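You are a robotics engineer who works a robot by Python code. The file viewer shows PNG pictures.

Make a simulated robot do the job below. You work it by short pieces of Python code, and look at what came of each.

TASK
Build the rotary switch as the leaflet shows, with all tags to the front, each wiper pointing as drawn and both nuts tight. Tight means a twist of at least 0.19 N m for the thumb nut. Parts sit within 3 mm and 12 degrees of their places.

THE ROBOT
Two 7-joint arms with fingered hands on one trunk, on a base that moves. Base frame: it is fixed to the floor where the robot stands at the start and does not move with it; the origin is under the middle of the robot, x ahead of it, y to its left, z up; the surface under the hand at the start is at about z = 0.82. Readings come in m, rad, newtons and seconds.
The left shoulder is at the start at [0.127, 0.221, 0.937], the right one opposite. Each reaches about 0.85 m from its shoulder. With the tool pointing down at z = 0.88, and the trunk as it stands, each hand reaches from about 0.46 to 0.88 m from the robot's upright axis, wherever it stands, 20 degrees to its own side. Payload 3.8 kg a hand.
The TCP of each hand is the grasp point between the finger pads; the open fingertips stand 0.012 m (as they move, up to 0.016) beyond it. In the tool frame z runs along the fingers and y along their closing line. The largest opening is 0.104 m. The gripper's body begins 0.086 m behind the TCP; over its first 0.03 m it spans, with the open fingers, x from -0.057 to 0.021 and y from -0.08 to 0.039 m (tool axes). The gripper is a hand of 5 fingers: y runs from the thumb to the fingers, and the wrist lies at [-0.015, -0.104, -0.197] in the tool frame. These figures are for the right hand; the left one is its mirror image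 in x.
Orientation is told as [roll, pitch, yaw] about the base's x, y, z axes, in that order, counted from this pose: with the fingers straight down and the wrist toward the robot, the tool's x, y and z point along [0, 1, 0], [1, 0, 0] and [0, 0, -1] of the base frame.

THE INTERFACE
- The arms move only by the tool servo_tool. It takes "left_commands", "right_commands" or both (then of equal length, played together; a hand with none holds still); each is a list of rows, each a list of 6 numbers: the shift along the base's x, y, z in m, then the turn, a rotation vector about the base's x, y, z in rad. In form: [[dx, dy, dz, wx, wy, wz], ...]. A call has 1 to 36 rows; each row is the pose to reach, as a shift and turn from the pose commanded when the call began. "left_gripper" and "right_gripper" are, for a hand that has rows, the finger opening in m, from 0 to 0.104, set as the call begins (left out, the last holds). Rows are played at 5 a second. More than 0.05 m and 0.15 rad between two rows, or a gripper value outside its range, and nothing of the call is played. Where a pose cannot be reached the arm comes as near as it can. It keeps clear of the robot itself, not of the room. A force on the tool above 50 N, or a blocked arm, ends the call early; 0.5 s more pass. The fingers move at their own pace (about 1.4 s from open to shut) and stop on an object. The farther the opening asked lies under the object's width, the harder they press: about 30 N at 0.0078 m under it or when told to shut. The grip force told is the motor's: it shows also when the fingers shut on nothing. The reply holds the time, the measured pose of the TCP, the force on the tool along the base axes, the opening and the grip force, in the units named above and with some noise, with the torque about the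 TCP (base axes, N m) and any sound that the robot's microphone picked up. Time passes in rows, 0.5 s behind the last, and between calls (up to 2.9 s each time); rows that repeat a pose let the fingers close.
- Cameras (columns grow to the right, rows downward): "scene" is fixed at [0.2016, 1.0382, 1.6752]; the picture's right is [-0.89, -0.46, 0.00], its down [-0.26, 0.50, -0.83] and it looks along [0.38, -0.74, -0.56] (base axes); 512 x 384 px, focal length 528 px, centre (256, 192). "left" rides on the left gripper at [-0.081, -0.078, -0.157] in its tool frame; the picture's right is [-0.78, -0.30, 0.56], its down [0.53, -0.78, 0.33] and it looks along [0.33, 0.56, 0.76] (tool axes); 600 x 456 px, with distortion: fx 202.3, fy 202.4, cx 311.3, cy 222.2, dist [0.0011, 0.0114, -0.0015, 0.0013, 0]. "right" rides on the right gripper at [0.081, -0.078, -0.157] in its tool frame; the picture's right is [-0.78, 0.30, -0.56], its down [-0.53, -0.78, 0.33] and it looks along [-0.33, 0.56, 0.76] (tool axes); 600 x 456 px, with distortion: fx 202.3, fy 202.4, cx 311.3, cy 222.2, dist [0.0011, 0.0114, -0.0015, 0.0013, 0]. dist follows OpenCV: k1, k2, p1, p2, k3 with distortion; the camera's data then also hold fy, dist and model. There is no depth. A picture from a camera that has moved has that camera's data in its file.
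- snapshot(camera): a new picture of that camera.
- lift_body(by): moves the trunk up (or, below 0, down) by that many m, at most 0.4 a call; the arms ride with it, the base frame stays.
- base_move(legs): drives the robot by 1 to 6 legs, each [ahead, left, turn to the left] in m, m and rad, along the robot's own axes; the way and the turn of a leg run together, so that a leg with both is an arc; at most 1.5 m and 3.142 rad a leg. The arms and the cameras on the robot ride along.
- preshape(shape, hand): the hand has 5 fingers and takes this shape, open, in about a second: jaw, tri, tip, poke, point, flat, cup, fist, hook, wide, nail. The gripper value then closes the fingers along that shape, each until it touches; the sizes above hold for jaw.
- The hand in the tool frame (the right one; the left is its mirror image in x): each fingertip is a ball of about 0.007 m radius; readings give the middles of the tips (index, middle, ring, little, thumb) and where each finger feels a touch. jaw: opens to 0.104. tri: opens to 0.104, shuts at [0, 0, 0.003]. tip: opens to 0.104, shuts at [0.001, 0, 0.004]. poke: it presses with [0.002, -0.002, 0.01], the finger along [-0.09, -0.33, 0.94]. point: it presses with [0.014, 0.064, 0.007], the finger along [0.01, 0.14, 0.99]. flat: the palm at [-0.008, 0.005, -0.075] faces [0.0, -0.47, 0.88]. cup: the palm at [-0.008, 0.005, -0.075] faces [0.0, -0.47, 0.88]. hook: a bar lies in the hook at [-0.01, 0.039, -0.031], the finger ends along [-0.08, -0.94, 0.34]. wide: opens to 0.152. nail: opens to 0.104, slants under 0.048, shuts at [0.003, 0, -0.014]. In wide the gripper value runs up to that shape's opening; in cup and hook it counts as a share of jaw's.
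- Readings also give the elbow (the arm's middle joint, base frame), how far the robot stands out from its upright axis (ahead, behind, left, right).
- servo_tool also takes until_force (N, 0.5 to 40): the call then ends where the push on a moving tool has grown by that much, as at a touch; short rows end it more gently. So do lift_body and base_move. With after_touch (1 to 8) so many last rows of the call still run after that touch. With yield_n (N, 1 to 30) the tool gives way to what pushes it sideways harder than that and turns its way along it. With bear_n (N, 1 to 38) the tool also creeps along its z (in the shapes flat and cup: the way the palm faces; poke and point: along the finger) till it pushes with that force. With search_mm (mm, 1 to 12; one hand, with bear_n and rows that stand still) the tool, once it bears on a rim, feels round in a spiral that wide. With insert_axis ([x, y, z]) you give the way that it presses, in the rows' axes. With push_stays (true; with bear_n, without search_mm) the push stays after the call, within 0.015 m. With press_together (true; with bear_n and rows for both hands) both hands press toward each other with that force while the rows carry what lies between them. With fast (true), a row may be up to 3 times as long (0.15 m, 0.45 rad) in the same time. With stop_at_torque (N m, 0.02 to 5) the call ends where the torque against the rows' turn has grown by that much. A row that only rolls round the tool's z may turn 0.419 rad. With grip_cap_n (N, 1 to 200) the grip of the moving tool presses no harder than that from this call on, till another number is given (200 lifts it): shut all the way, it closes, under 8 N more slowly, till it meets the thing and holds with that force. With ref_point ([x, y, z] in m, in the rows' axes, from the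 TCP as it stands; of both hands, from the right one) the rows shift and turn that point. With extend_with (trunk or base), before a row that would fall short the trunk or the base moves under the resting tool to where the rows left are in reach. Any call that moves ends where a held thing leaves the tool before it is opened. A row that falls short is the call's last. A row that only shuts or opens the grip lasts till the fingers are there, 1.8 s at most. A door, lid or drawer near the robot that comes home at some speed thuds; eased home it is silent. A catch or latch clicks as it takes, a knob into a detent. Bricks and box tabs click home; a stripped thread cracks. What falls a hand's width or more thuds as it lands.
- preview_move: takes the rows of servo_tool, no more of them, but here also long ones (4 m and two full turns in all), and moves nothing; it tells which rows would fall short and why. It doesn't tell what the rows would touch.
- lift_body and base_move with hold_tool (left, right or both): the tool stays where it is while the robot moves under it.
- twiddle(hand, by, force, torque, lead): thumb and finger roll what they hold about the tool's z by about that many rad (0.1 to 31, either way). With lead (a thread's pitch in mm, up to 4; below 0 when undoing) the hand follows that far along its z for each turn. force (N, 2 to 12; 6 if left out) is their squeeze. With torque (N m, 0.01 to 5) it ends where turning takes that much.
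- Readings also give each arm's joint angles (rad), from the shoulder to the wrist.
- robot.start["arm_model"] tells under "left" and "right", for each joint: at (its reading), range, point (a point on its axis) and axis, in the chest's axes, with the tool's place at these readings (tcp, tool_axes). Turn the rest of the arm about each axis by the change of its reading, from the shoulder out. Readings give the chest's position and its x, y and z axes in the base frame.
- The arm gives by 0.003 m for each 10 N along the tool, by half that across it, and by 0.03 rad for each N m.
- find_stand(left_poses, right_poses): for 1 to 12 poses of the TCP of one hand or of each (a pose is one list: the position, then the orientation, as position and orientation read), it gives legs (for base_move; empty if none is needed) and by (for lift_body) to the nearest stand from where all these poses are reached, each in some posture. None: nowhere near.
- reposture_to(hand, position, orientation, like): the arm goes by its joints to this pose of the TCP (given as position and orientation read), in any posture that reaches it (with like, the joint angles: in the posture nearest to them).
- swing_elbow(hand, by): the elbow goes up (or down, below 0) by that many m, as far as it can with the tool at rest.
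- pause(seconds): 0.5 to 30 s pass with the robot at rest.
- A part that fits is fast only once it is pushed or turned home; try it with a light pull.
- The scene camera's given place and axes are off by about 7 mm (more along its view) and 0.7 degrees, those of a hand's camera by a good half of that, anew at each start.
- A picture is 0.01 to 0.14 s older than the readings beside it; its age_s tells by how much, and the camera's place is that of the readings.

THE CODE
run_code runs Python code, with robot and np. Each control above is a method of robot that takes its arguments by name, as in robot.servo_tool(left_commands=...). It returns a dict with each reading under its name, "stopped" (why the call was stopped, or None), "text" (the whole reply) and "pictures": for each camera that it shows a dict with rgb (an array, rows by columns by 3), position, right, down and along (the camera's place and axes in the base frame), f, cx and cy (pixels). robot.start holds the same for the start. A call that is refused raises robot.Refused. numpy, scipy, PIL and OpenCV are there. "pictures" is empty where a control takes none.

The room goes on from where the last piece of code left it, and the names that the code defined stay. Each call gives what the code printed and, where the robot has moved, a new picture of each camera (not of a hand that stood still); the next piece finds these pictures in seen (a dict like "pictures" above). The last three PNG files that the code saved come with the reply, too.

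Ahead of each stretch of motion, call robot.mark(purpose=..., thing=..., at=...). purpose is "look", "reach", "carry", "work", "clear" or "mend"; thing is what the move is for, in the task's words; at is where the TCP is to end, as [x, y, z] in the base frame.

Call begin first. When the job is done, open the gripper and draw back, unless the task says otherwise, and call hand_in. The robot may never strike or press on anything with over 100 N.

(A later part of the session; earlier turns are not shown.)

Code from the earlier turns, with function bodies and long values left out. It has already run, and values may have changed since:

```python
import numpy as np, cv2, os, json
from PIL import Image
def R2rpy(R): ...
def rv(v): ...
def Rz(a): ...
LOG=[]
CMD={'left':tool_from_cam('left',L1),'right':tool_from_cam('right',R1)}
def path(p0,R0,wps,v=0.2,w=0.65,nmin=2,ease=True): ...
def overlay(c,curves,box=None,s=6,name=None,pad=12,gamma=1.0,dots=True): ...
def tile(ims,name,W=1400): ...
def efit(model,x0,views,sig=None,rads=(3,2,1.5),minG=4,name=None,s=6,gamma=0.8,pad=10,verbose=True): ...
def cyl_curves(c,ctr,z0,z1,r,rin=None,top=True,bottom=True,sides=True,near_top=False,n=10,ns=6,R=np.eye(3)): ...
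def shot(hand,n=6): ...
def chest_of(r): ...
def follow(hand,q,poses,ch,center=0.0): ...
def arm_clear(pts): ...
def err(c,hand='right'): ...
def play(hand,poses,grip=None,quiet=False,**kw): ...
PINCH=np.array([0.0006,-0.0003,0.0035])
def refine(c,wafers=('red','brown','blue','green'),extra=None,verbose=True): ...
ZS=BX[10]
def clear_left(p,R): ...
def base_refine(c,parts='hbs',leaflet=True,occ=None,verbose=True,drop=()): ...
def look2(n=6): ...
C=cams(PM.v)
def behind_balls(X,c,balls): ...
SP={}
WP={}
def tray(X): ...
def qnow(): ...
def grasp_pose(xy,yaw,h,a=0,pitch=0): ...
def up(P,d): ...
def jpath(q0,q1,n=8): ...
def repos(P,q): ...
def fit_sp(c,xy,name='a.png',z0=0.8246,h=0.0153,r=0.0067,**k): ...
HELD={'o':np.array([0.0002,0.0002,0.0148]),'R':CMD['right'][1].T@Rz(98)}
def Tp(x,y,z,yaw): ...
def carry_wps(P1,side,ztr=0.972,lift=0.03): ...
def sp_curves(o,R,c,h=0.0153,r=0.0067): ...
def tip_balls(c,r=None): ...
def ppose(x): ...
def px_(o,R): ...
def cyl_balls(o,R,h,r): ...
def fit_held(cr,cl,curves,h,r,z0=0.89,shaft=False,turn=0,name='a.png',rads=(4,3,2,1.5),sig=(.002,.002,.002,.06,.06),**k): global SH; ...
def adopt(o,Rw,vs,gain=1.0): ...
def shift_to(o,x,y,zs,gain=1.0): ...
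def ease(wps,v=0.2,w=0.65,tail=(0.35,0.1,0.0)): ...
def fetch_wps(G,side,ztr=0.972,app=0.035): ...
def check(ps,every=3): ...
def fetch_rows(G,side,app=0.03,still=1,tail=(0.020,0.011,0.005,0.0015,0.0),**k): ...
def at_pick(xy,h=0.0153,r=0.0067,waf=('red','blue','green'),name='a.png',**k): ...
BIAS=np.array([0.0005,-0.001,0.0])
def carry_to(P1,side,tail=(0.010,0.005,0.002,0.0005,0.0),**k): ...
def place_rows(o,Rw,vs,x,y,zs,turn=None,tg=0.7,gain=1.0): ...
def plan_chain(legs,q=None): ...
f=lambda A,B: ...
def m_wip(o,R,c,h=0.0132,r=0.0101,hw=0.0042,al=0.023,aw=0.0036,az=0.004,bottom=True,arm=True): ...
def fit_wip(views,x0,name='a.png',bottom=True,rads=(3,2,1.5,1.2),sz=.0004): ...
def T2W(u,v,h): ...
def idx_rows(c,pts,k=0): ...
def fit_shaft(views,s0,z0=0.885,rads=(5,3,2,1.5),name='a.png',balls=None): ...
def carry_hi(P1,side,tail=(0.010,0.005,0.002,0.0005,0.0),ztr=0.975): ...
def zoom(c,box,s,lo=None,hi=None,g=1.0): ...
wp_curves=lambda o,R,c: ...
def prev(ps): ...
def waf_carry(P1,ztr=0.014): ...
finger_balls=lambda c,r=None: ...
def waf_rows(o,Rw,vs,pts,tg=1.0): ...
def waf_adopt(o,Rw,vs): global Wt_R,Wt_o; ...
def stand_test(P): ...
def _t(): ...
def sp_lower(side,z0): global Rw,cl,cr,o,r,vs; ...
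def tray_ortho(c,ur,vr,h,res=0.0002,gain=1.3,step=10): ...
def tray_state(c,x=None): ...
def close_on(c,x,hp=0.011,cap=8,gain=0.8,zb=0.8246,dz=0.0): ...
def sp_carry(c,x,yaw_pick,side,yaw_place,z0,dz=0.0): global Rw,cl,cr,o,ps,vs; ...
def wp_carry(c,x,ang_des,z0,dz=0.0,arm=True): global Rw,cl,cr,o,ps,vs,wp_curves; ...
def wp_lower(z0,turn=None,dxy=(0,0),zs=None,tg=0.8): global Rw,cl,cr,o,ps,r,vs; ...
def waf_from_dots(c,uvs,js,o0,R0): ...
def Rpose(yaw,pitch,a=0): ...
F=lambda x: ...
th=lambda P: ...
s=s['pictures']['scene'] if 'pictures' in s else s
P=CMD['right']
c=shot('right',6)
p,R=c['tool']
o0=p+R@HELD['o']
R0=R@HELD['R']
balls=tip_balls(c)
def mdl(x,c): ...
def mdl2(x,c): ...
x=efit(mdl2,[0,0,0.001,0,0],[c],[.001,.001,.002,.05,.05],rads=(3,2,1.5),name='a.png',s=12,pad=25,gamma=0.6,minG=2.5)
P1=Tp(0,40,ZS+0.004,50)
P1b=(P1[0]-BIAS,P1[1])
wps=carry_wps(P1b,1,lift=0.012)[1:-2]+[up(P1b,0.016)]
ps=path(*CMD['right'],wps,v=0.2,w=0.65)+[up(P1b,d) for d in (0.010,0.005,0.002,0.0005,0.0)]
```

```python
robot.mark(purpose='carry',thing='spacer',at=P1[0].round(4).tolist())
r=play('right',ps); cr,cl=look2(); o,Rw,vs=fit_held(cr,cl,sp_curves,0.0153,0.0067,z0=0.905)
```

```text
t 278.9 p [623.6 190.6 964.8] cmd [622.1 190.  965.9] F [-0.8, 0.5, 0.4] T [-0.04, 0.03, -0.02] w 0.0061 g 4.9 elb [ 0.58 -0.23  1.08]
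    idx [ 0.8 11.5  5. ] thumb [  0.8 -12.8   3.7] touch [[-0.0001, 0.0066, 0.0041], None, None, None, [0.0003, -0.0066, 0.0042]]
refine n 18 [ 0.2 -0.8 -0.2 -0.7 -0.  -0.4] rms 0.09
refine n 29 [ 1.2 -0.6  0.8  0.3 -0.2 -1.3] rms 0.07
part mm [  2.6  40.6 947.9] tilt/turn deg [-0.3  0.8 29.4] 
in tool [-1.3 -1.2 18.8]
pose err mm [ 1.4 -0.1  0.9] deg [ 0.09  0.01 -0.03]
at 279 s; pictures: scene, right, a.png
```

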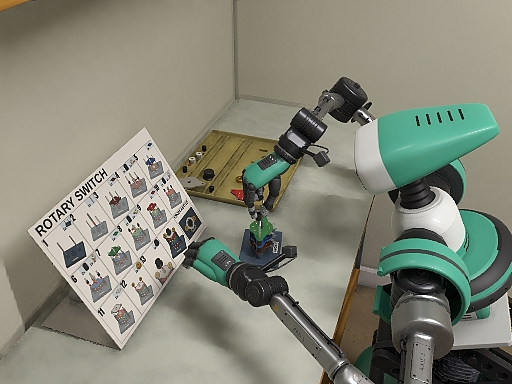

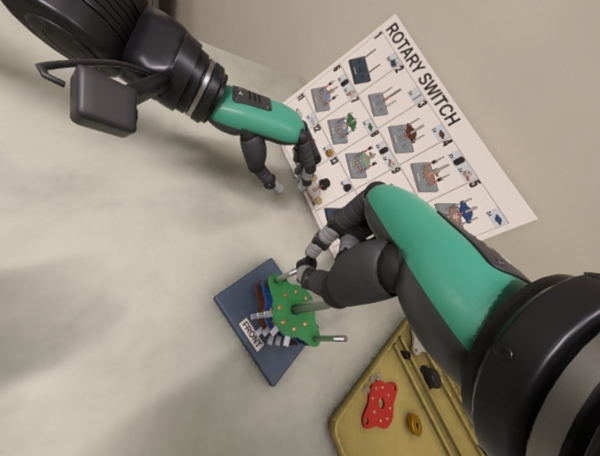

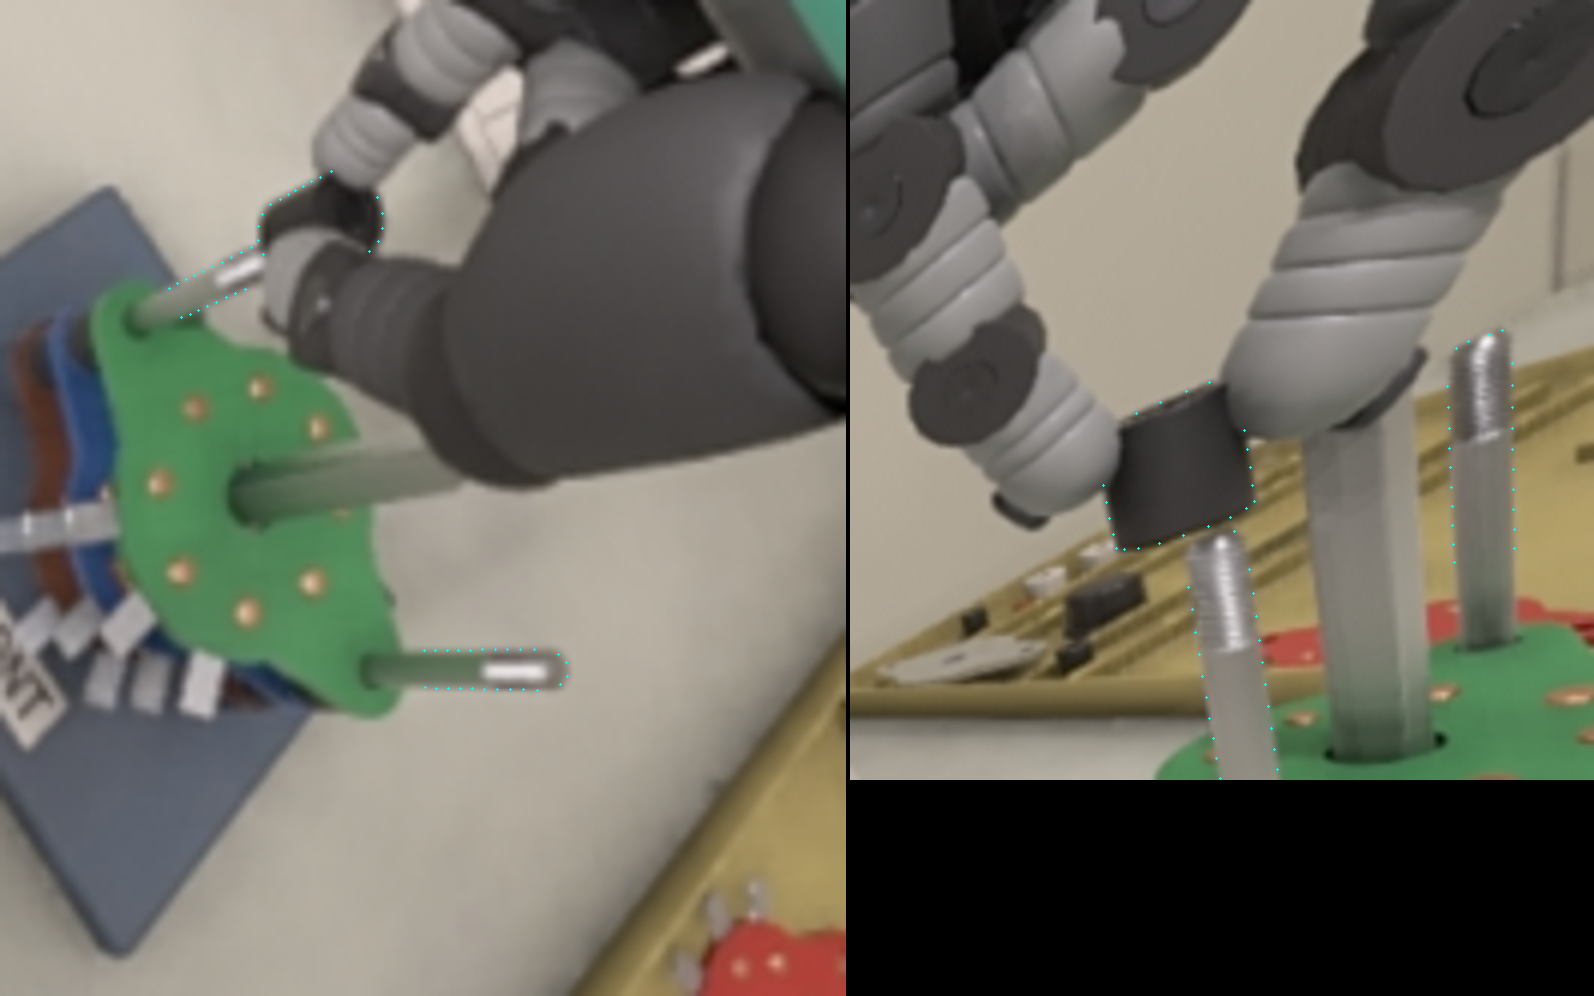

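```python
z=o[2]; ps=place_rows(o,Rw,vs,0,40,[z,z-0.0005,0.5*z+0.5*ZS,ZS+0.0002,ZS-0.0015,ZS-0.004,ZS-0.008,ZS-0.012],tg=0.5)
robot.mark(purpose='carry',thing='spacer',at=ps[-1][0].round(4).tolist())
p,R=vs[0]['tool']; HELD['o']=R.T@(o-p); HELD['R']=R.T@Rw
r=play('right',ps,until_force=2.0)
cr,cl=look2(); o,Rw,vs=fit_held(cr,cl,sp_curves,0.0153,0.0067,z0=0.905)
```

```text
t 280.9 p [620.4 188.  949.3] cmd [619.9 188.5 951.1] F [0.4, 1.0, -0.1] T [0.02, 0.01, 0.01] w 0.0058 g 4.8 elb [ 0.58 -0.24  1.07]
    idx [ 0.9 10.9  4.3] thumb [ -0.6 -11.7   3.1] touch [[-0.0002, 0.0055, 0.0038], None, None, None, [-0.0015, -0.0072, 0.004]]
refine n 19 [ 0.1 -0.9 -0.3  0.9  0.4 -0.5] rms 0.07
refine n 29 [ 1.4 -0.4  0.4 -0.1  0.1 -1.3] rms 0.07
part mm [ -0.7  39.9 931.4] tilt/turn deg [ 0.1  0.2 29.4] 
in tool [-1.3 -1.1 18.8]
pose err mm [ 0.6 -0.6 -0.8] deg [ 0.04 -0.12 -0.03]
at 281 s; pictures: scene, right, a.png
```

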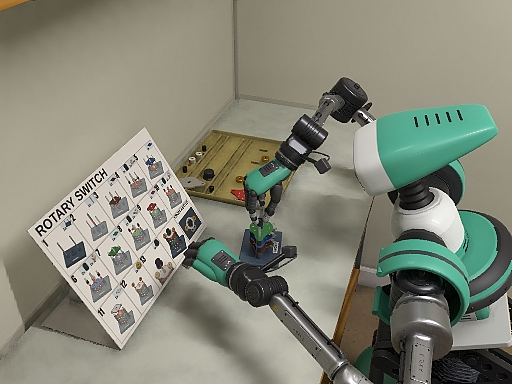

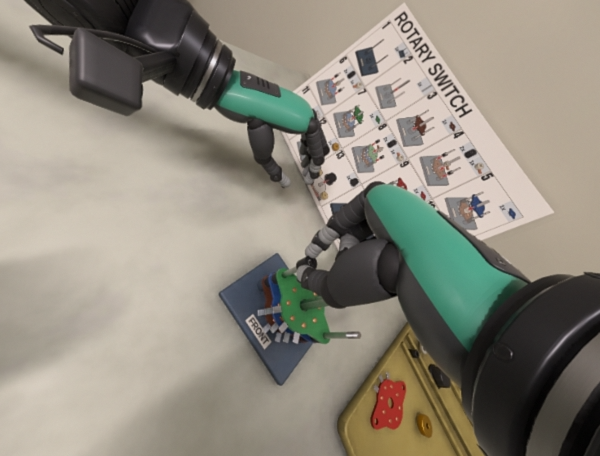

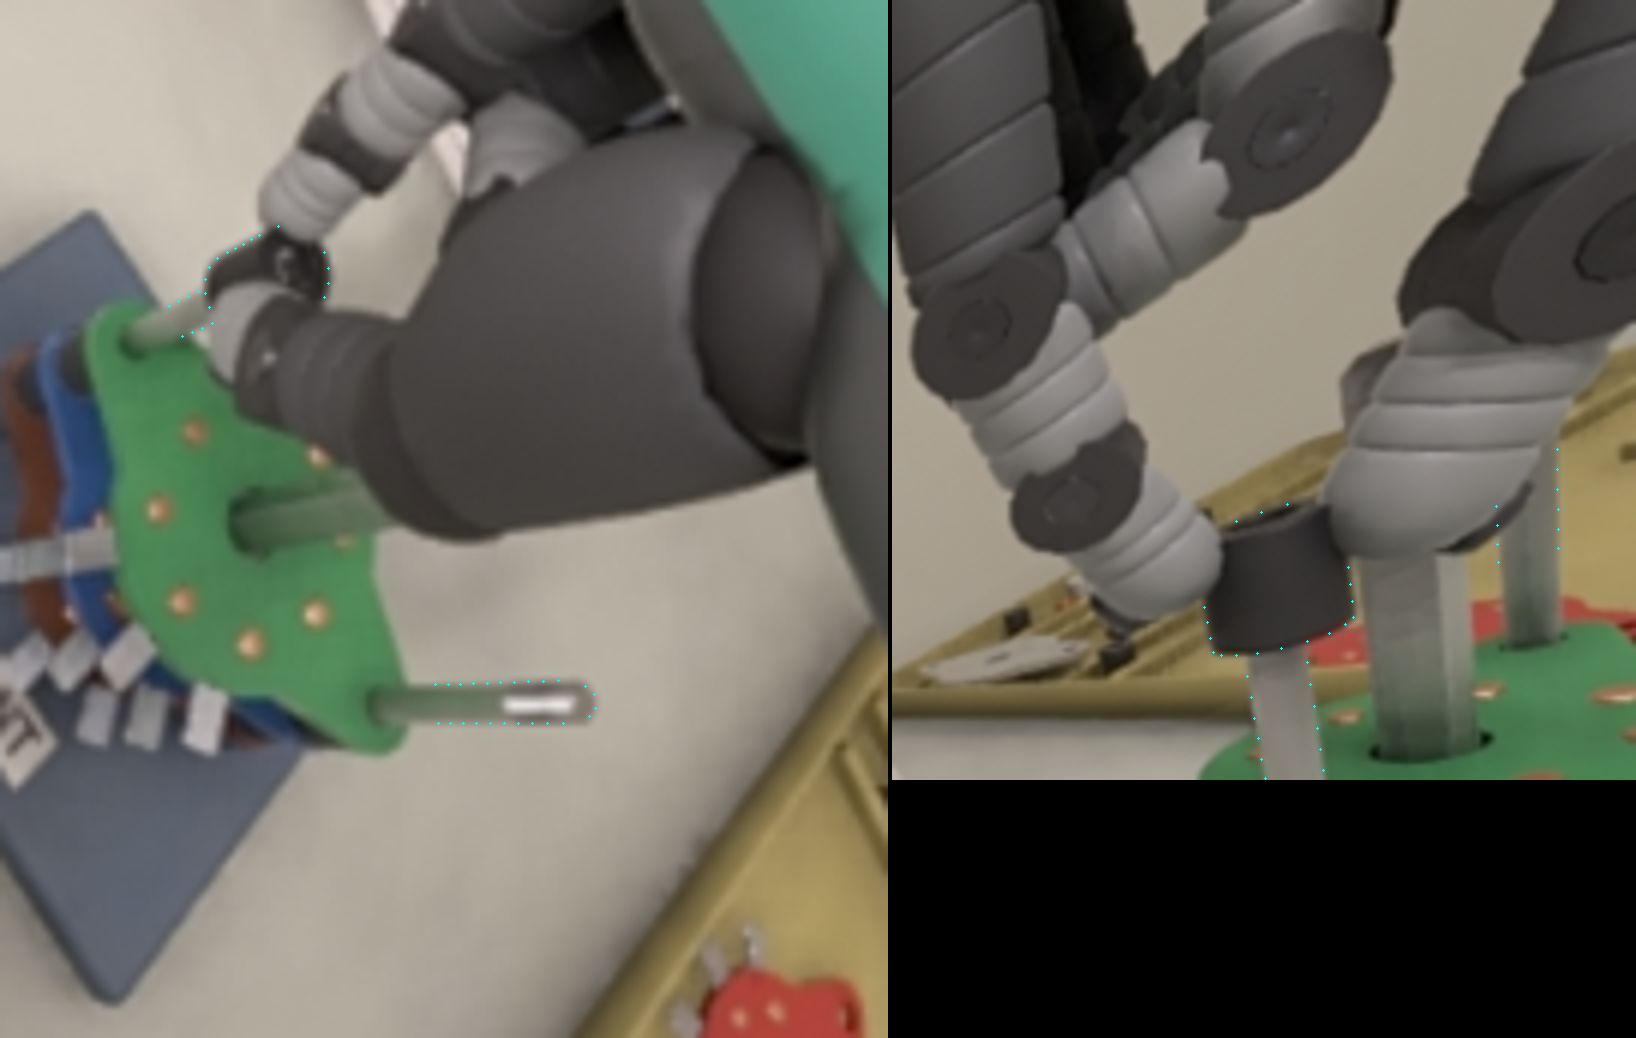

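```python
print([(l['t'],l['right_width']) for l in LOG[-45:] if 'right_width' in l])
print(SP,WP)
for yaw,a in ((98,-30),(85,-25),(98,-20),(90,-25)):
    G=grasp_pose(SP['g'][:2],yaw,0.011,a=a); ps=fetch_rows(G,1); print(yaw,a,G[0]); check(ps)
```

```text
[(174.5, 0.0492), (178.6, 0.0492), (180.3, 0.0492), (182.3, 0.0492), (184.4, 0.0618), (188.5, 0.025), (189.3, 0.0056), (193.5, 0.0083), (195.3, 0.0083), (201.1, 0.019), (202.6, 0.019), (203.4, 0.0066), (208.2, 0.0069), (209.9, 0.0068), (215.7, 0.0299), (216.6, 0.0178), (221.2, 0.02), (223.1, 0.021), (224.5, 0.021), (225.3, 0.021), (231.3, 0.0606), (233.3, 0.0606), (234.9, 0.0374), (236.3, 0.0125), (238.7, 0.0155), (239.8, 0.0005), (241.5, 0.0005), (245.0, 0.0005), (246.5, 0.0005), (248.6, 0.092), (250.9, 0.063), (252.1, 0.063), (253.4, 0.049), (254.5, 0.0489), (258.4, 0.049), (260.0, 0.049), (262.3, 0.049), (264.4, 0.0638), (269.0, 0.0158), (270.8, 0.0159), (271.5, 0.0158), (272.6, 0.0073), (274.0, 0.0059), (278.9, 0.0061), (280.9, 0.0058)]
{'a': array([ 0.7101, -0.0593,  0.8249,  0.0152,  0.0068]), 'b': array([ 0.7633, -0.2296,  0.8247,  0.0156,  0.0067]), 'c': array([ 0.853 , -0.0457,  0.8249,  0.0149,  0.0066]), 'd': array([ 0.8726, -0.008 ,  0.8272,  0.0126,  0.0066]), 'e': array([ 0.9364, -0.2776,  0.8243,  0.0157,  0.0066]), 'f': array([ 0.9627, -0.3021,  0.8245,  0.0155,  0.0066]), 'g': array([ 0.9971, -0.0607,  0.8252,  0.0145,  0.0065]), 'h': array([ 1.0108, -0.1956,  0.8287,  0.0113,  0.0065])} {'1': array([ 0.9452, -0.2446,  0.8241,  2.3773]), '2': array([ 1.0073, -0.1165,  0.8241,  1.6696]), '3': array([ 1.0052, -0.1525,  0.8241, -2.0031]), '4': array([ 1.0137, -0.2265,  0.8239, -1.2365])}
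98 -30 [ 0.9959 -0.0606  0.8393]
rows 21 min clear 0.062 min margin 0.39 max err 0.0001 end q [ 2.06  0.5  -1.29  0.71  1.93 -1.21 -1.56] elbow [ 0.62 -0.26  0.95]
every row is in reach
85 -25 [ 0.9962 -0.0603  0.8394]
rows 21 min clear 0.068 min margin 0.39 max err 0.0001 end q [ 2.09  0.52 -1.36  0.78  1.84 -1.14 -1.24] elbow [ 0.61 -0.27  0.96]
every row is in reach
98 -20 [ 0.9965 -0.0605  0.8395]
rows 21 min clear 0.072 min margin 0.38 max err 0.0206 end q [ 2.11  0.35 -1.3   0.42  1.95 -1.4  -1.58] elbow [ 0.62 -0.22  0.96]
right hand would fall short: row 15, 16, 17, 18, 19, 20, 21 (row 15: the arm is stretched; short by 0.02 m and 0.017 rad; no clear posture reaches the last pose from here; it does with the base 0.1 m ahead and 0.0 to the left; it does with the tool turned by [0.07, -0.524, 0.0] rad about the base ax
90 -25 [ 0.9962 -0.0604  0.8394]
rows 21 min clear 0.068 min margin 0.39 max err 0.0000 end q [ 2.09  0.47 -1.33  0.68  1.88 -1.2  -1.38] elbow [ 0.62 -0.25  0.96]
every row is in reach
at 281 s; pictures: scene
```

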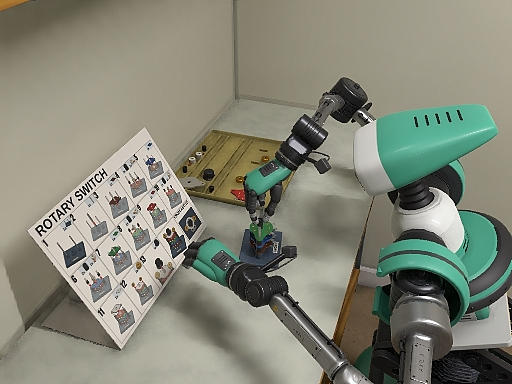

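```python
G=grasp_pose(SP['g'][:2],95,0.0115,a=-27); ps=fetch_rows(G,1); check(ps)
robot.mark(purpose='reach',thing='spacer',at=G[0].round(4).tolist())
r=play('right',ps,grip=0.017,grip_cap_n=8)
c=shot('right',6); c=refine(c,('red',)); err(c); x=fit_sp(c,SP['g'][:2],name='a.png'); tray_state(c,x)
cl=base_refine(shot('left',4)); zoom(cl,(150,100,450,400),4).save('b.png')
```

```text
rows 21 min clear 0.067 min margin 0.39 max err 0.0001 end q [ 2.08  0.47 -1.3   0.65  1.91 -1.23 -1.5 ] elbow [ 0.62 -0.25  0.95]
every row is in reach
t 286.2 p [996.1 -60.3 839.2] cmd [996.  -60.5 839.9] F [-0.7, -0.4, -0.1] T [0.03, 0.02, -0.01] w 0.0191 g 0.1 elb [ 0.62 -0.25  0.95]
    idx [ 0.  15.8  4.2] thumb [ -0.1 -16.3   2.5] touch None
refine: no landmarks
pose err mm [-0.5  0.1  0.9] deg [-0.09 -0.15  0.16]
[997.5 -61.3 824.6  15.3   6.3] +- [0.2 0.1 0.  0.  0.1] rms 0.23
idx [134.  311.2] h 12.6; thumb [102. 309.] h 14.3; part [117.2 310.4]
refine n 29 [ 1.1 -0.5  0.9  0.2 -0.3 -1.3] rms 0.06
at 286 s; pictures: scene, right, a.png, b.png
```

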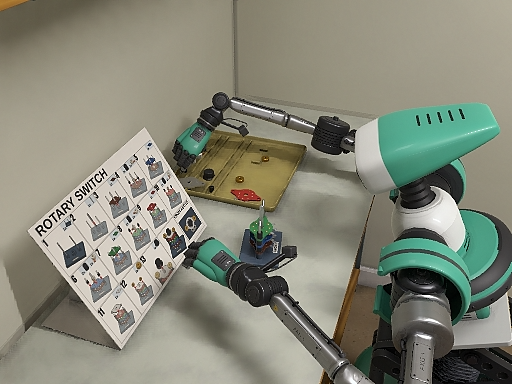

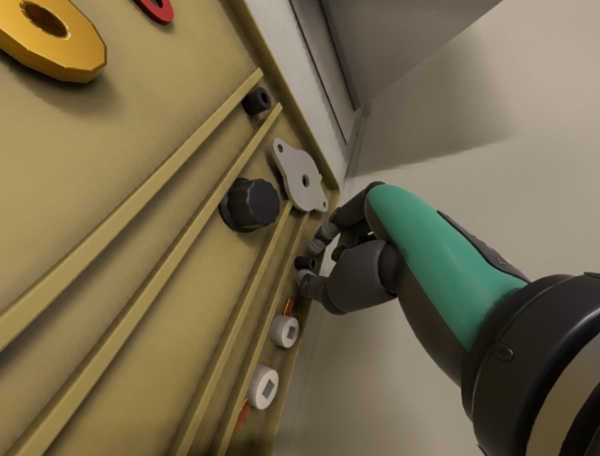

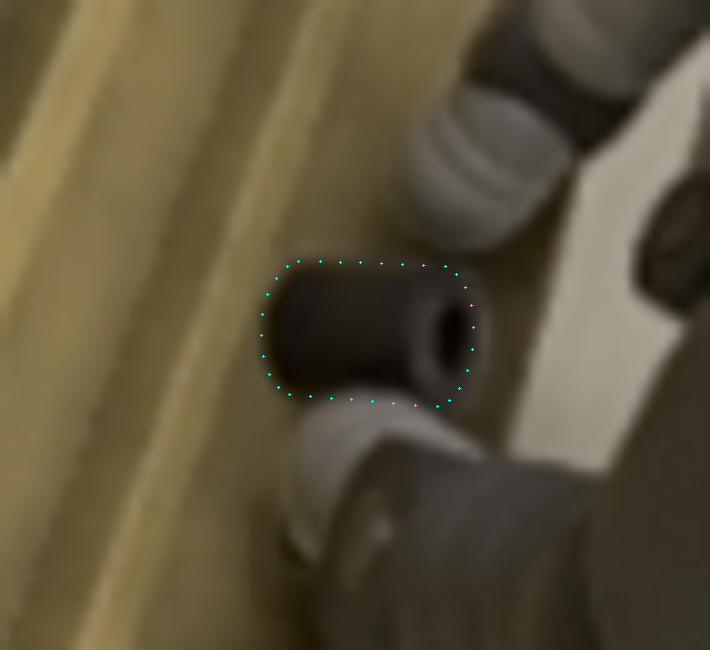

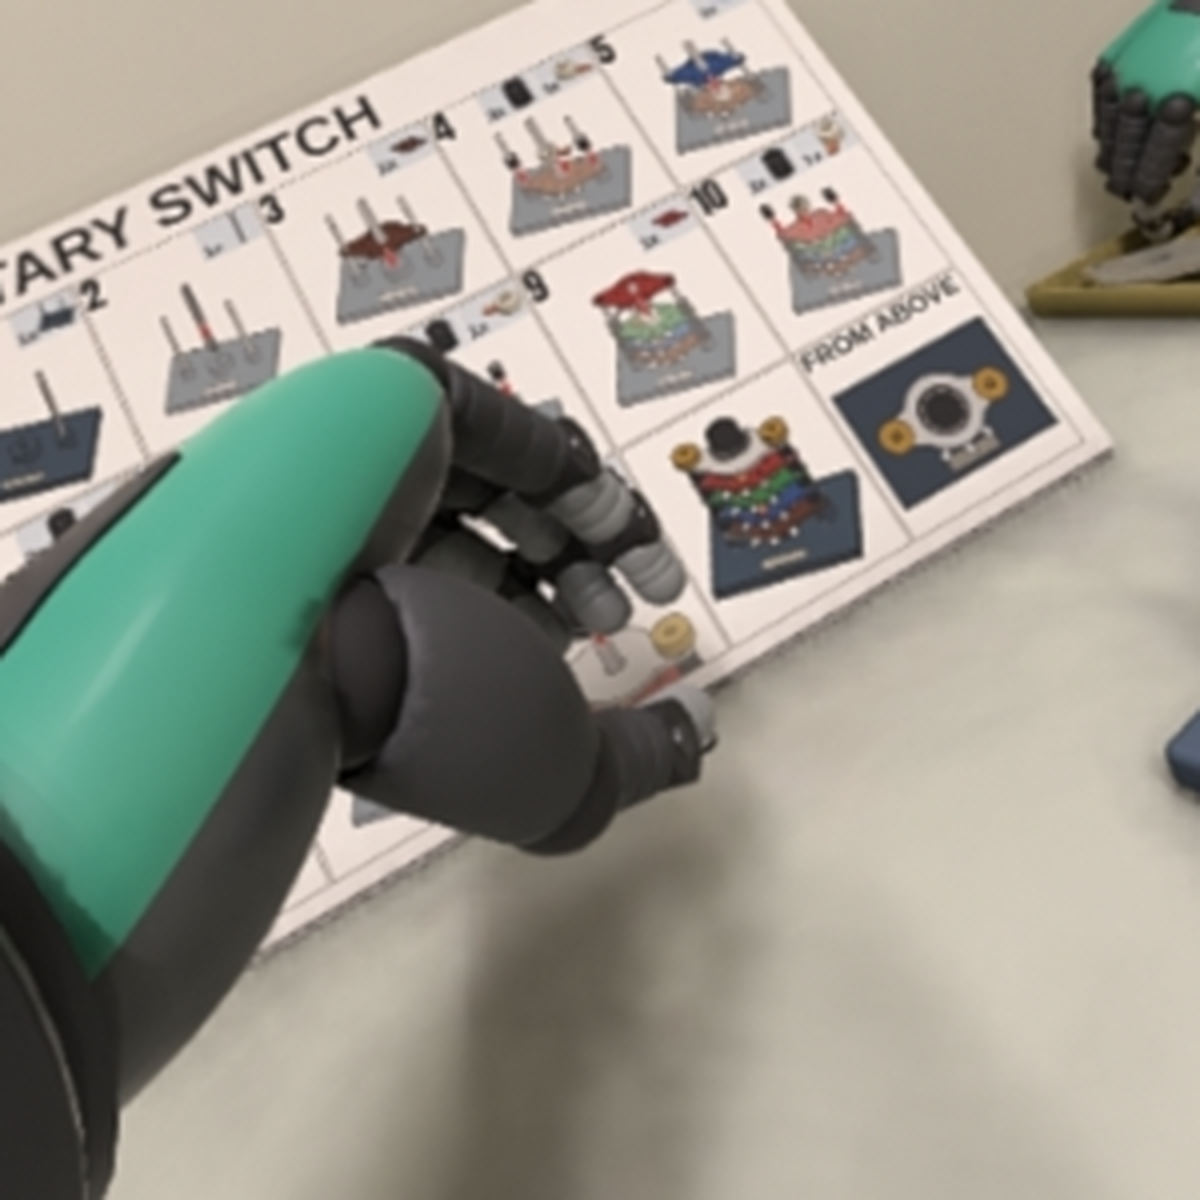

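```python
C['Rg']=c
x=efit(lambda x,c:cyl_curves(c,[x[0],x[1],0],x[2],x[2]+0.0153,0.0066,rin=0.0034,near_top=True),[x[0],x[1],0.8252],[c],[.003,.003,.001],rads=(3,2,1.5,1.2),name='a.png',s=12,pad=25,gamma=0.55,minG=2)
tray_state(c,x)
zoom(cl,(430,180,600,400),6).save('b.png')
```

```text
[997.3 -61.6 825.5] +- [0.9 0.6 0.8] rms 0.22
idx [134.  311.2] h 12.6; thumb [102. 309.] h 14.3; part [116.9 310.1]
at 286 s; pictures: a.png, b.png
```

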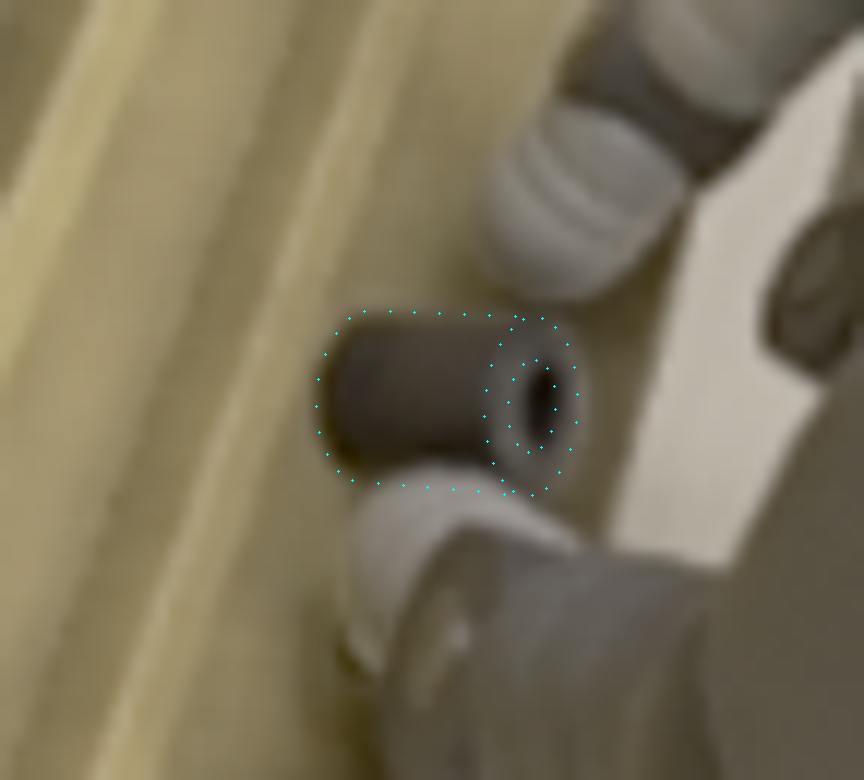

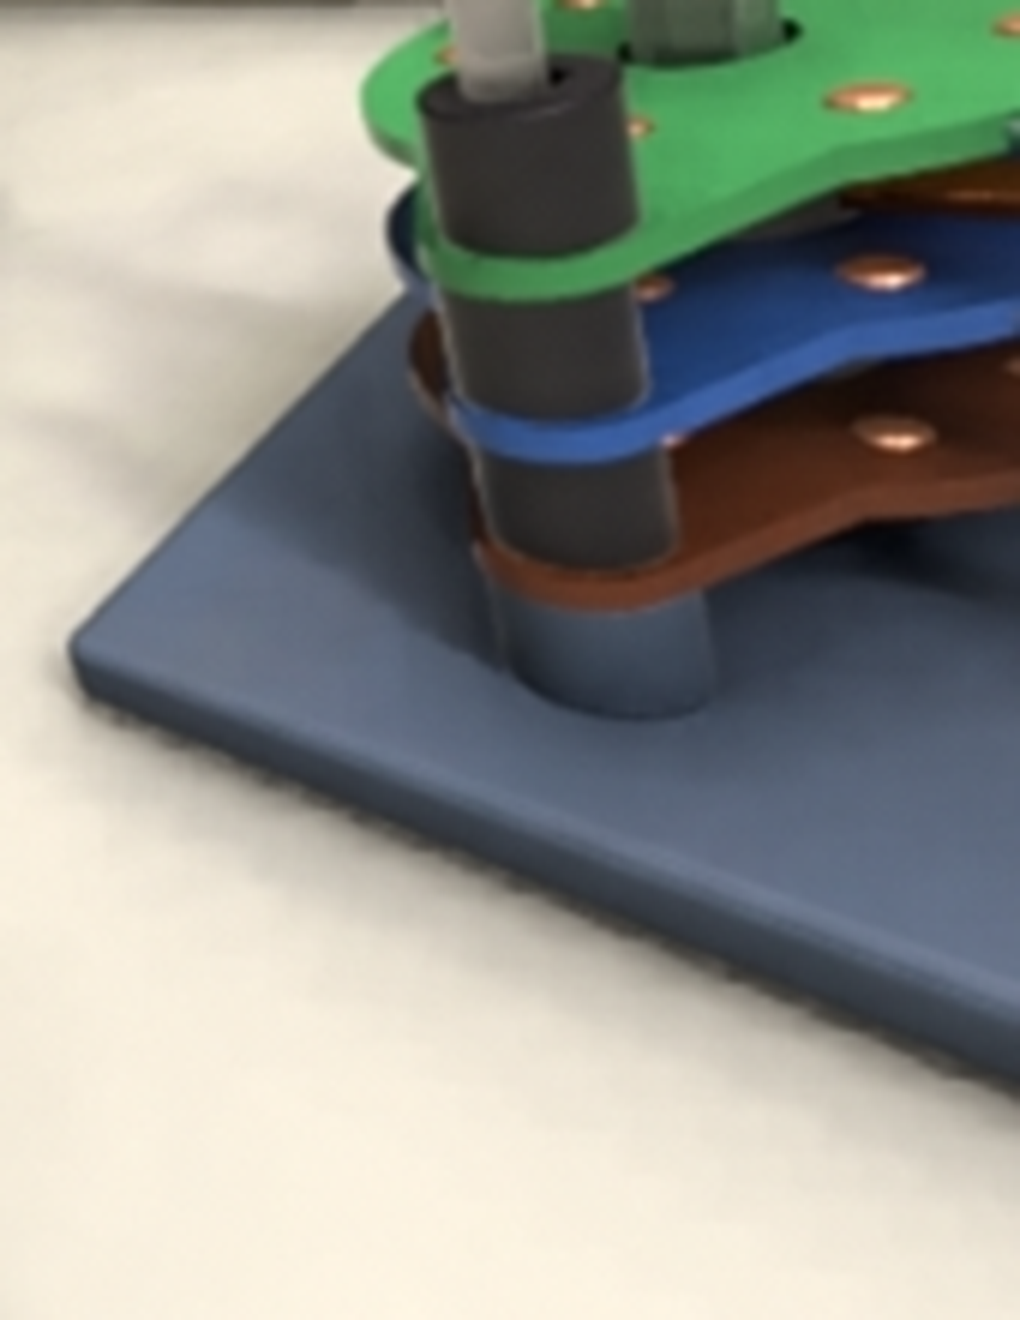

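```python
r,ok=close_on(c,x,dz=-0.001,zb=x[2]); HELD['R']=CMD['right'][1].T@Rz(95); print(ok,HELD['o'].round(4))
if ok:
    P1=Tp(0,-40,ZS+0.004,55); ps=carry_to(P1,-1); t=prev(ps+[up(ps[-1],-0.017)])
    o_=follow('right',qnow(),ps,chest_of(LOG[-1])); cl_=min(arm_clear(k[2]) for k in o_); print(t,'clear',round(cl_,3),len(ps),min(clear_left(*k) for k in ps))
    if 'every row' in t and cl_>0.04:
        robot.mark(purpose='carry',thing='spacer',at=P1[0].round(4).tolist())
        r=play('right',ps); cr,cl=look2(); o,Rw,vs=fit_held(cr,cl,sp_curves,0.0153,0.0067,z0=0.908)
```

```text
t 287.1 p [997.4 -61.1 838.9] cmd [996.6 -61.3 838.9] F [0.9, 0.2, 0.2] T [0.01, 0.0, 0.0] w 0.0135 g 8.2 elb [ 0.62 -0.25  0.95]
    idx [ 1.5 11.   4.7] thumb [ -0.2 -13.3   2.1] touch [[-0.0005, 0.0073, 0.004], None, None, None, [0.0005, -0.0072, 0.003]]
True [ 0.0056 -0.0003  0.0133]
every row is in reach clear 0.072 19 0.126
t 291.4 p [649.7 116.5 963. ] cmd [649.3 115.  963.5] F [0.2, -0.3, -0.1] T [-0.03, 0.01, 0.02] w 0.0142 g 3.0 elb [ 0.57 -0.25  1.1 ]
    idx [ 0.5 11.9  4.2] thumb [ -0.2 -13.3   2.1] touch [[0.0002, 0.0074, 0.0051], None, None, None, [-0.0012, -0.007, 0.0031]]
refine n 18 [ 0.7 -0.6 -0.5 -0.5  0.8 -1.1] rms 0.08
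refine n 29 [ 1.1 -0.6  0.9  0.2 -0.2 -1.3] rms 0.07
part mm [  0.9 -38.8 948.9] tilt/turn deg [-2.9  1.  34.3] 
in tool [ 4.6  0.1 13.7]
pose err mm [-0.3  0.8 -0.3] deg [-0.18 -0.24 -0.13]
at 291 s; pictures: scene, right, a.png
```

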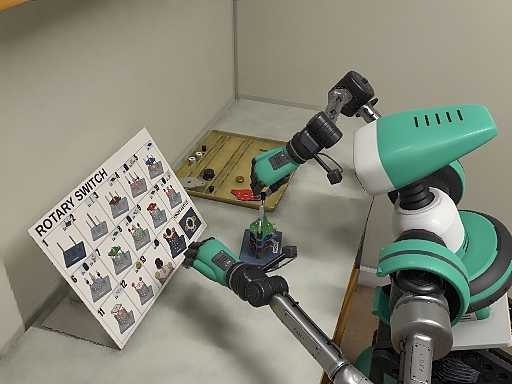

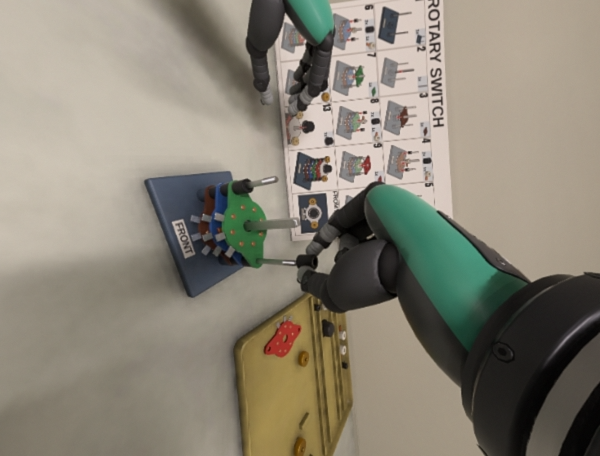

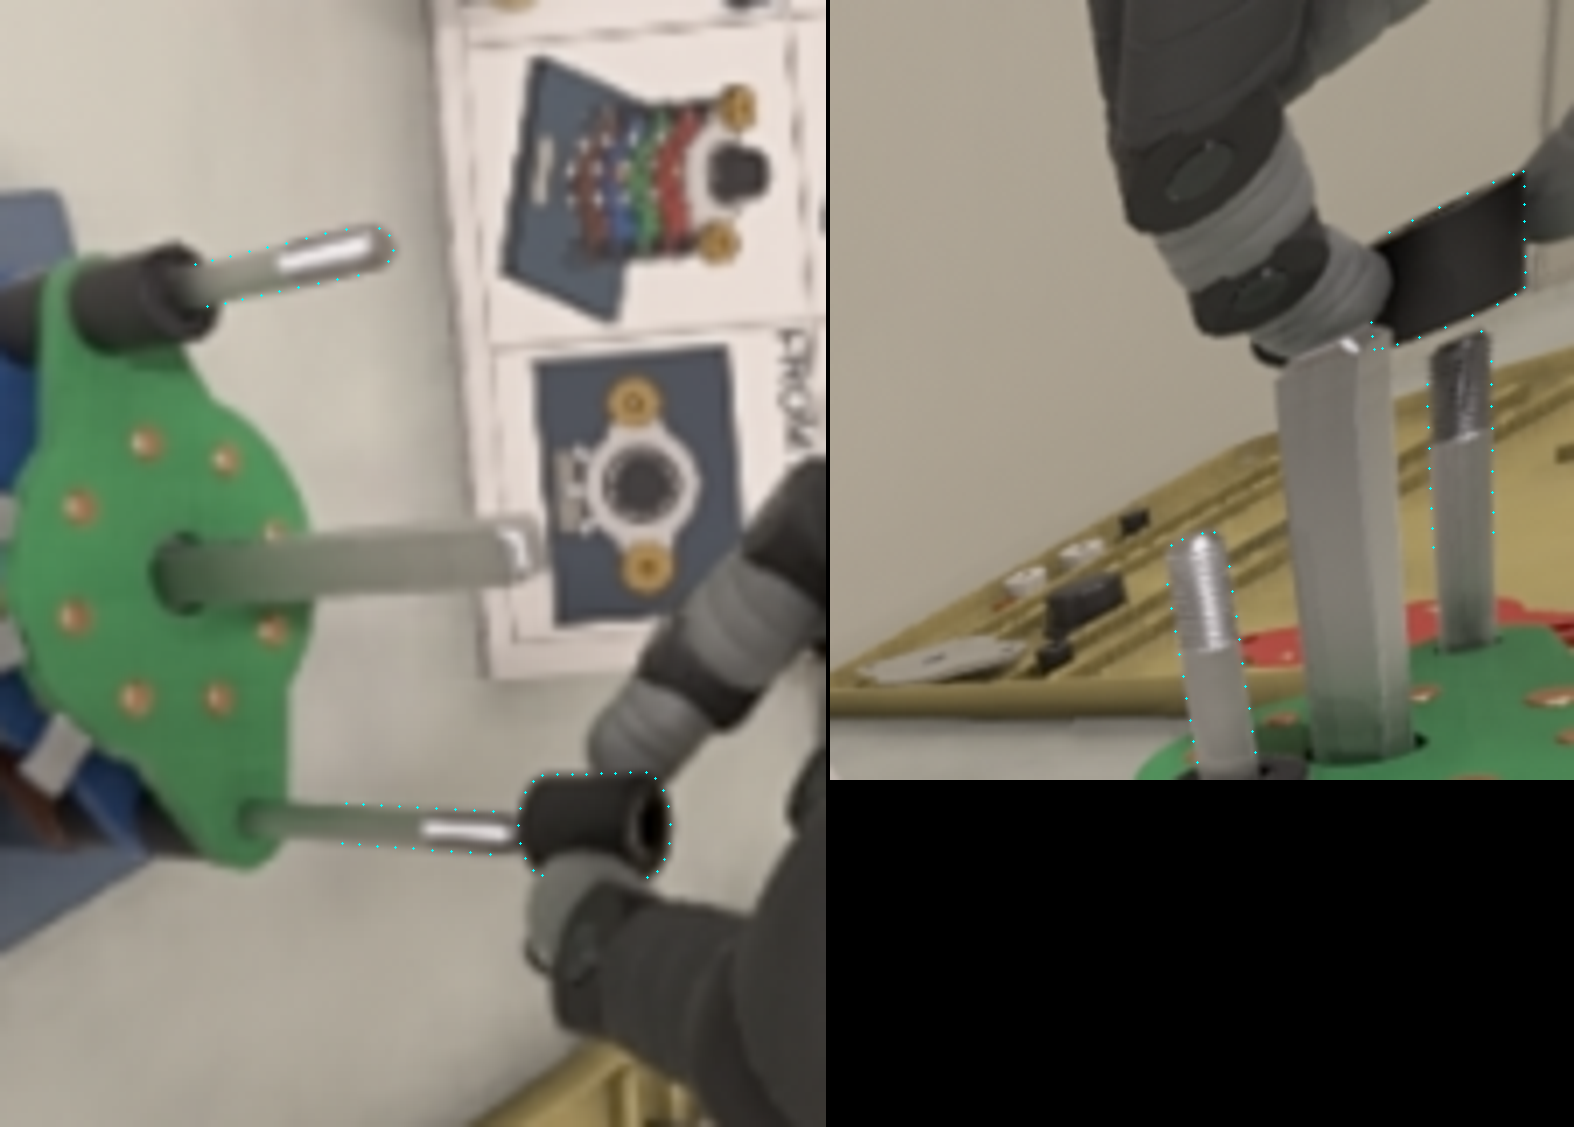

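```python
sp_lower(-1,0.908)
```

```text
t 293.3 p [650.1 114.7 946.9] cmd [648.9 113.3 947.7] F [-1.0, 0.7, 0.4] T [0.01, 0.0, -0.01] w 0.0143 g 3.7 elb [ 0.57 -0.26  1.09]
    idx [ 0.5 11.9  4.2] thumb [  0.7 -13.1   2.2] touch [[-0.0003, 0.0068, 0.0042], None, None, None, [0.0, -0.0072, 0.003]]
refine n 19 [ 0.5 -0.7 -0.2  0.   0.4 -0.7] rms 0.08
refine n 29 [ 0.8 -0.7  1.2  0.3 -0.6 -1.3] rms 0.07
part mm [ -0.  -40.7 932.1] tilt/turn deg [-1.6  0.9 34.3] 
in tool [ 4.7  0.2 13.8]
pose err mm [-0.  -0.  -1.2] deg [-0.14 -0.06 -0.12]
at 293 s; pictures: scene, right, a.png
```

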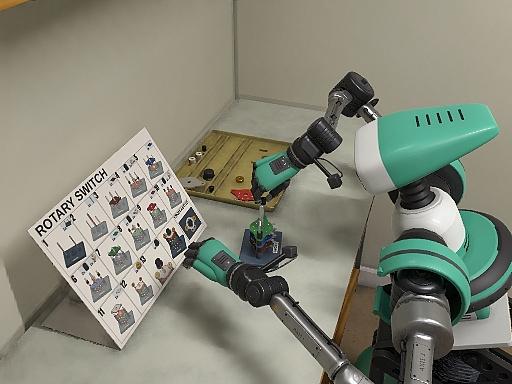

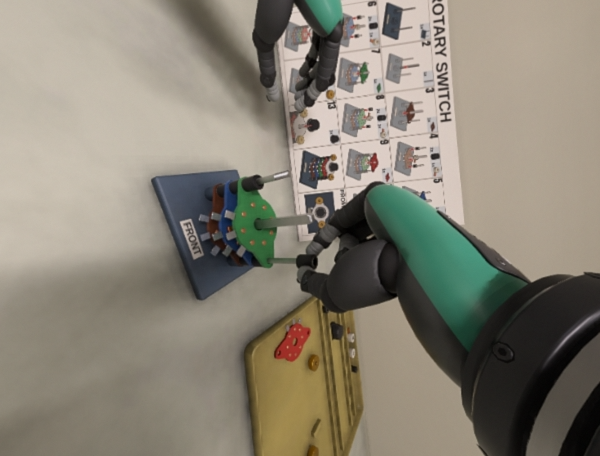

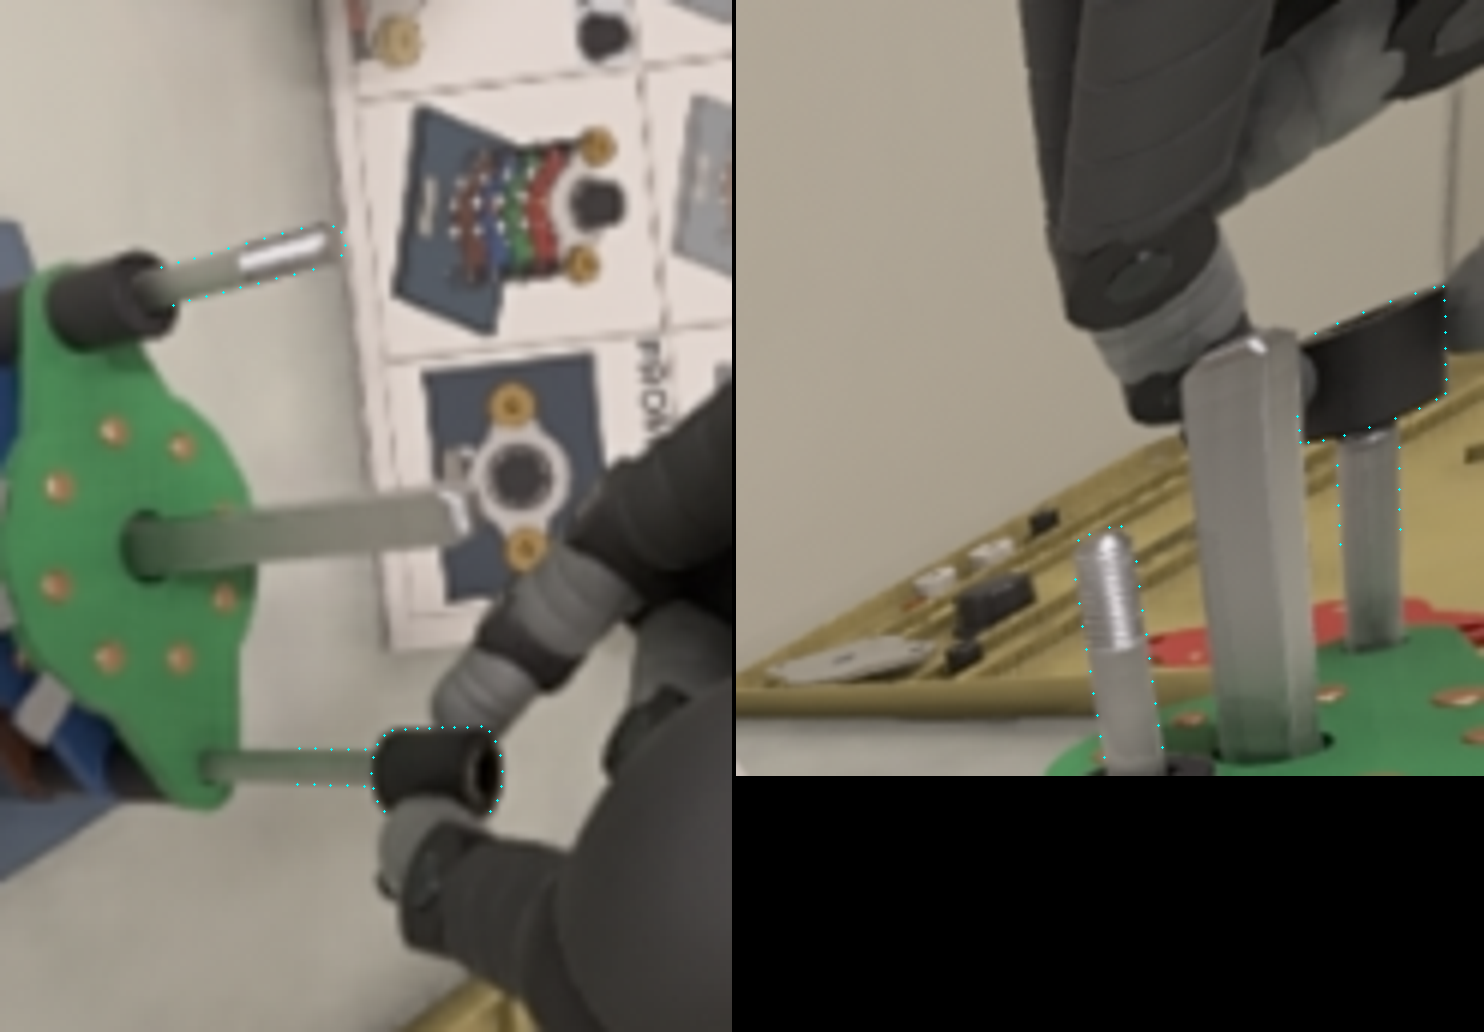

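```python
c=C['Rg']; ims=[]
x2=fit_wip([c],np.r_[WP['2'][:2],0.8252,WP['2'][3]],name=ims,sz=.0005); print(tray(x2))
x3=fit_wip([c],np.r_[WP['3'][:2],0.8252,np.radians(-100)],name=ims,sz=.0005); print(tray(x3))
tile(ims,'a.png',W=1700)
Rg=Rpose(95,-3,-30)
def tip_pose(R,pt,off): return (np.array(pt)-R@np.array(off),R)
TH=np.array([-0.0001,-0.0197,0.0022]); IX=np.array([0.0,0.0195,0.004])
G=tip_pose(Rg,T2W(43.5,311.5,24),TH); print(G[0],tray(G[0]+Rg@IX),(G[0]+Rg@IX)[2]-.8244)
ps=fetch_rows(G,-1,app=0.022,tail=(0.012,0.005,0.0015,0.0)); check(ps+[up(G,-0.012)])
```

```text
wiper [1005.5 -118.   825.9] 93.2
[ 59.9337 310.5277]
wiper [1004.  -153.   825.7] -101.3
[ 25.415  304.2023]
[ 1.0059 -0.1147  0.8513] [ 82.6391 314.2971] 0.02444492862506531
rows 21 min clear 0.061 min margin 0.33 max err 0.0001 end q [ 2.05  0.57 -1.29  0.66  1.99 -1.23 -1.63] elbow [ 0.61 -0.28  0.95]
every row is in reach
at 293 s; pictures: scene, a.png
```

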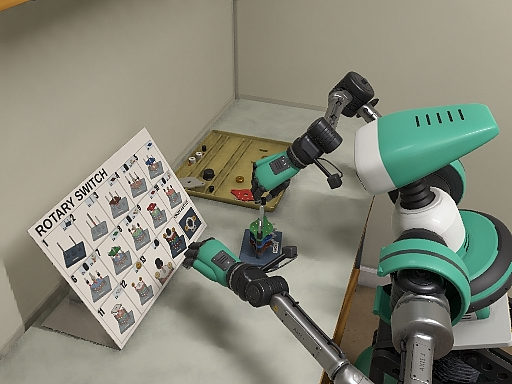

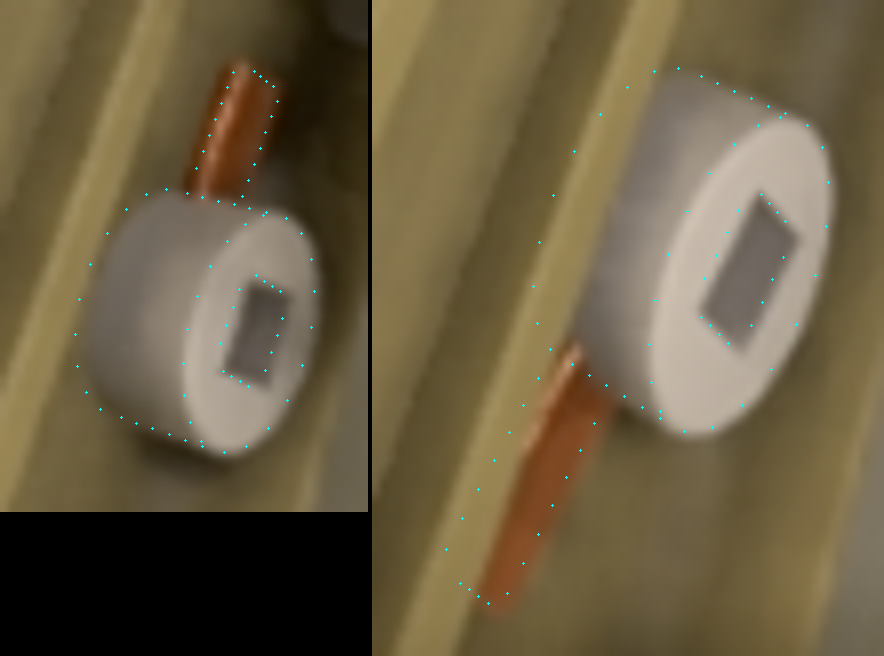

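```python
Rg=Rpose(98,-3,-30); G=tip_pose(Rg,T2W(43.5,311.0,24),TH)
ps=fetch_rows(G,-1,app=0.022,tail=(0.012,0.005,0.0015,0.0)); check(ps+[up(G,-0.012)])
robot.mark(purpose='reach',thing='wiper',at=(G[0]+[0,0.004,-0.011]).round(4).tolist())
r=play('right',ps,grip=0.024)
c=shot('right',8); err(c); ims=[]
x2=fit_wip([c],np.r_[WP['2'][:2],0.8248,WP['2'][3]],name=ims,sz=.0005); tray_state(c,x2)
x3=fit_wip([c],np.r_[WP['3'][:2],0.8248,np.radians(-100)],name=ims,sz=.0005,bottom=False); print(tray(x3))
ims.append(zoom(c,(250,210,370,350),7,g=0.8)); tile(ims,'a.png',W=1800)
```

```text
rows 21 min clear 0.063 min margin 0.33 max err 0.0001 end q [ 2.06  0.54 -1.27  0.58  2.02 -1.28 -1.71] elbow [ 0.61 -0.27  0.95]
every row is in reach
t 298.6 p [1005.1 -115.1  850.7] cmd [1004.4 -114.9  851.3] F [-0.2, -0.9, 0.1] T [0.01, 0.03, 0.0] w 0.0234 g 0.0 elb [ 0.61 -0.27  0.95]
    idx [ 0.2 18.9  4.1] thumb [  0.5 -20.    2.4] touch None
pose err mm [0.5 0.3 1. ] deg [ 0.11 -0.01 -0.02]
wiper [1007.5 -118.1  825. ] 95.6
idx [ 82.4 312.2] h 25.2; thumb [ 43.5 311.2] h 24.4; part [ 59.5 312.4]
wiper [1004.3 -154.3  825.7] -93.3
[ 24.0734 304.3051]
at 299 s; pictures: scene, right, a.png
```

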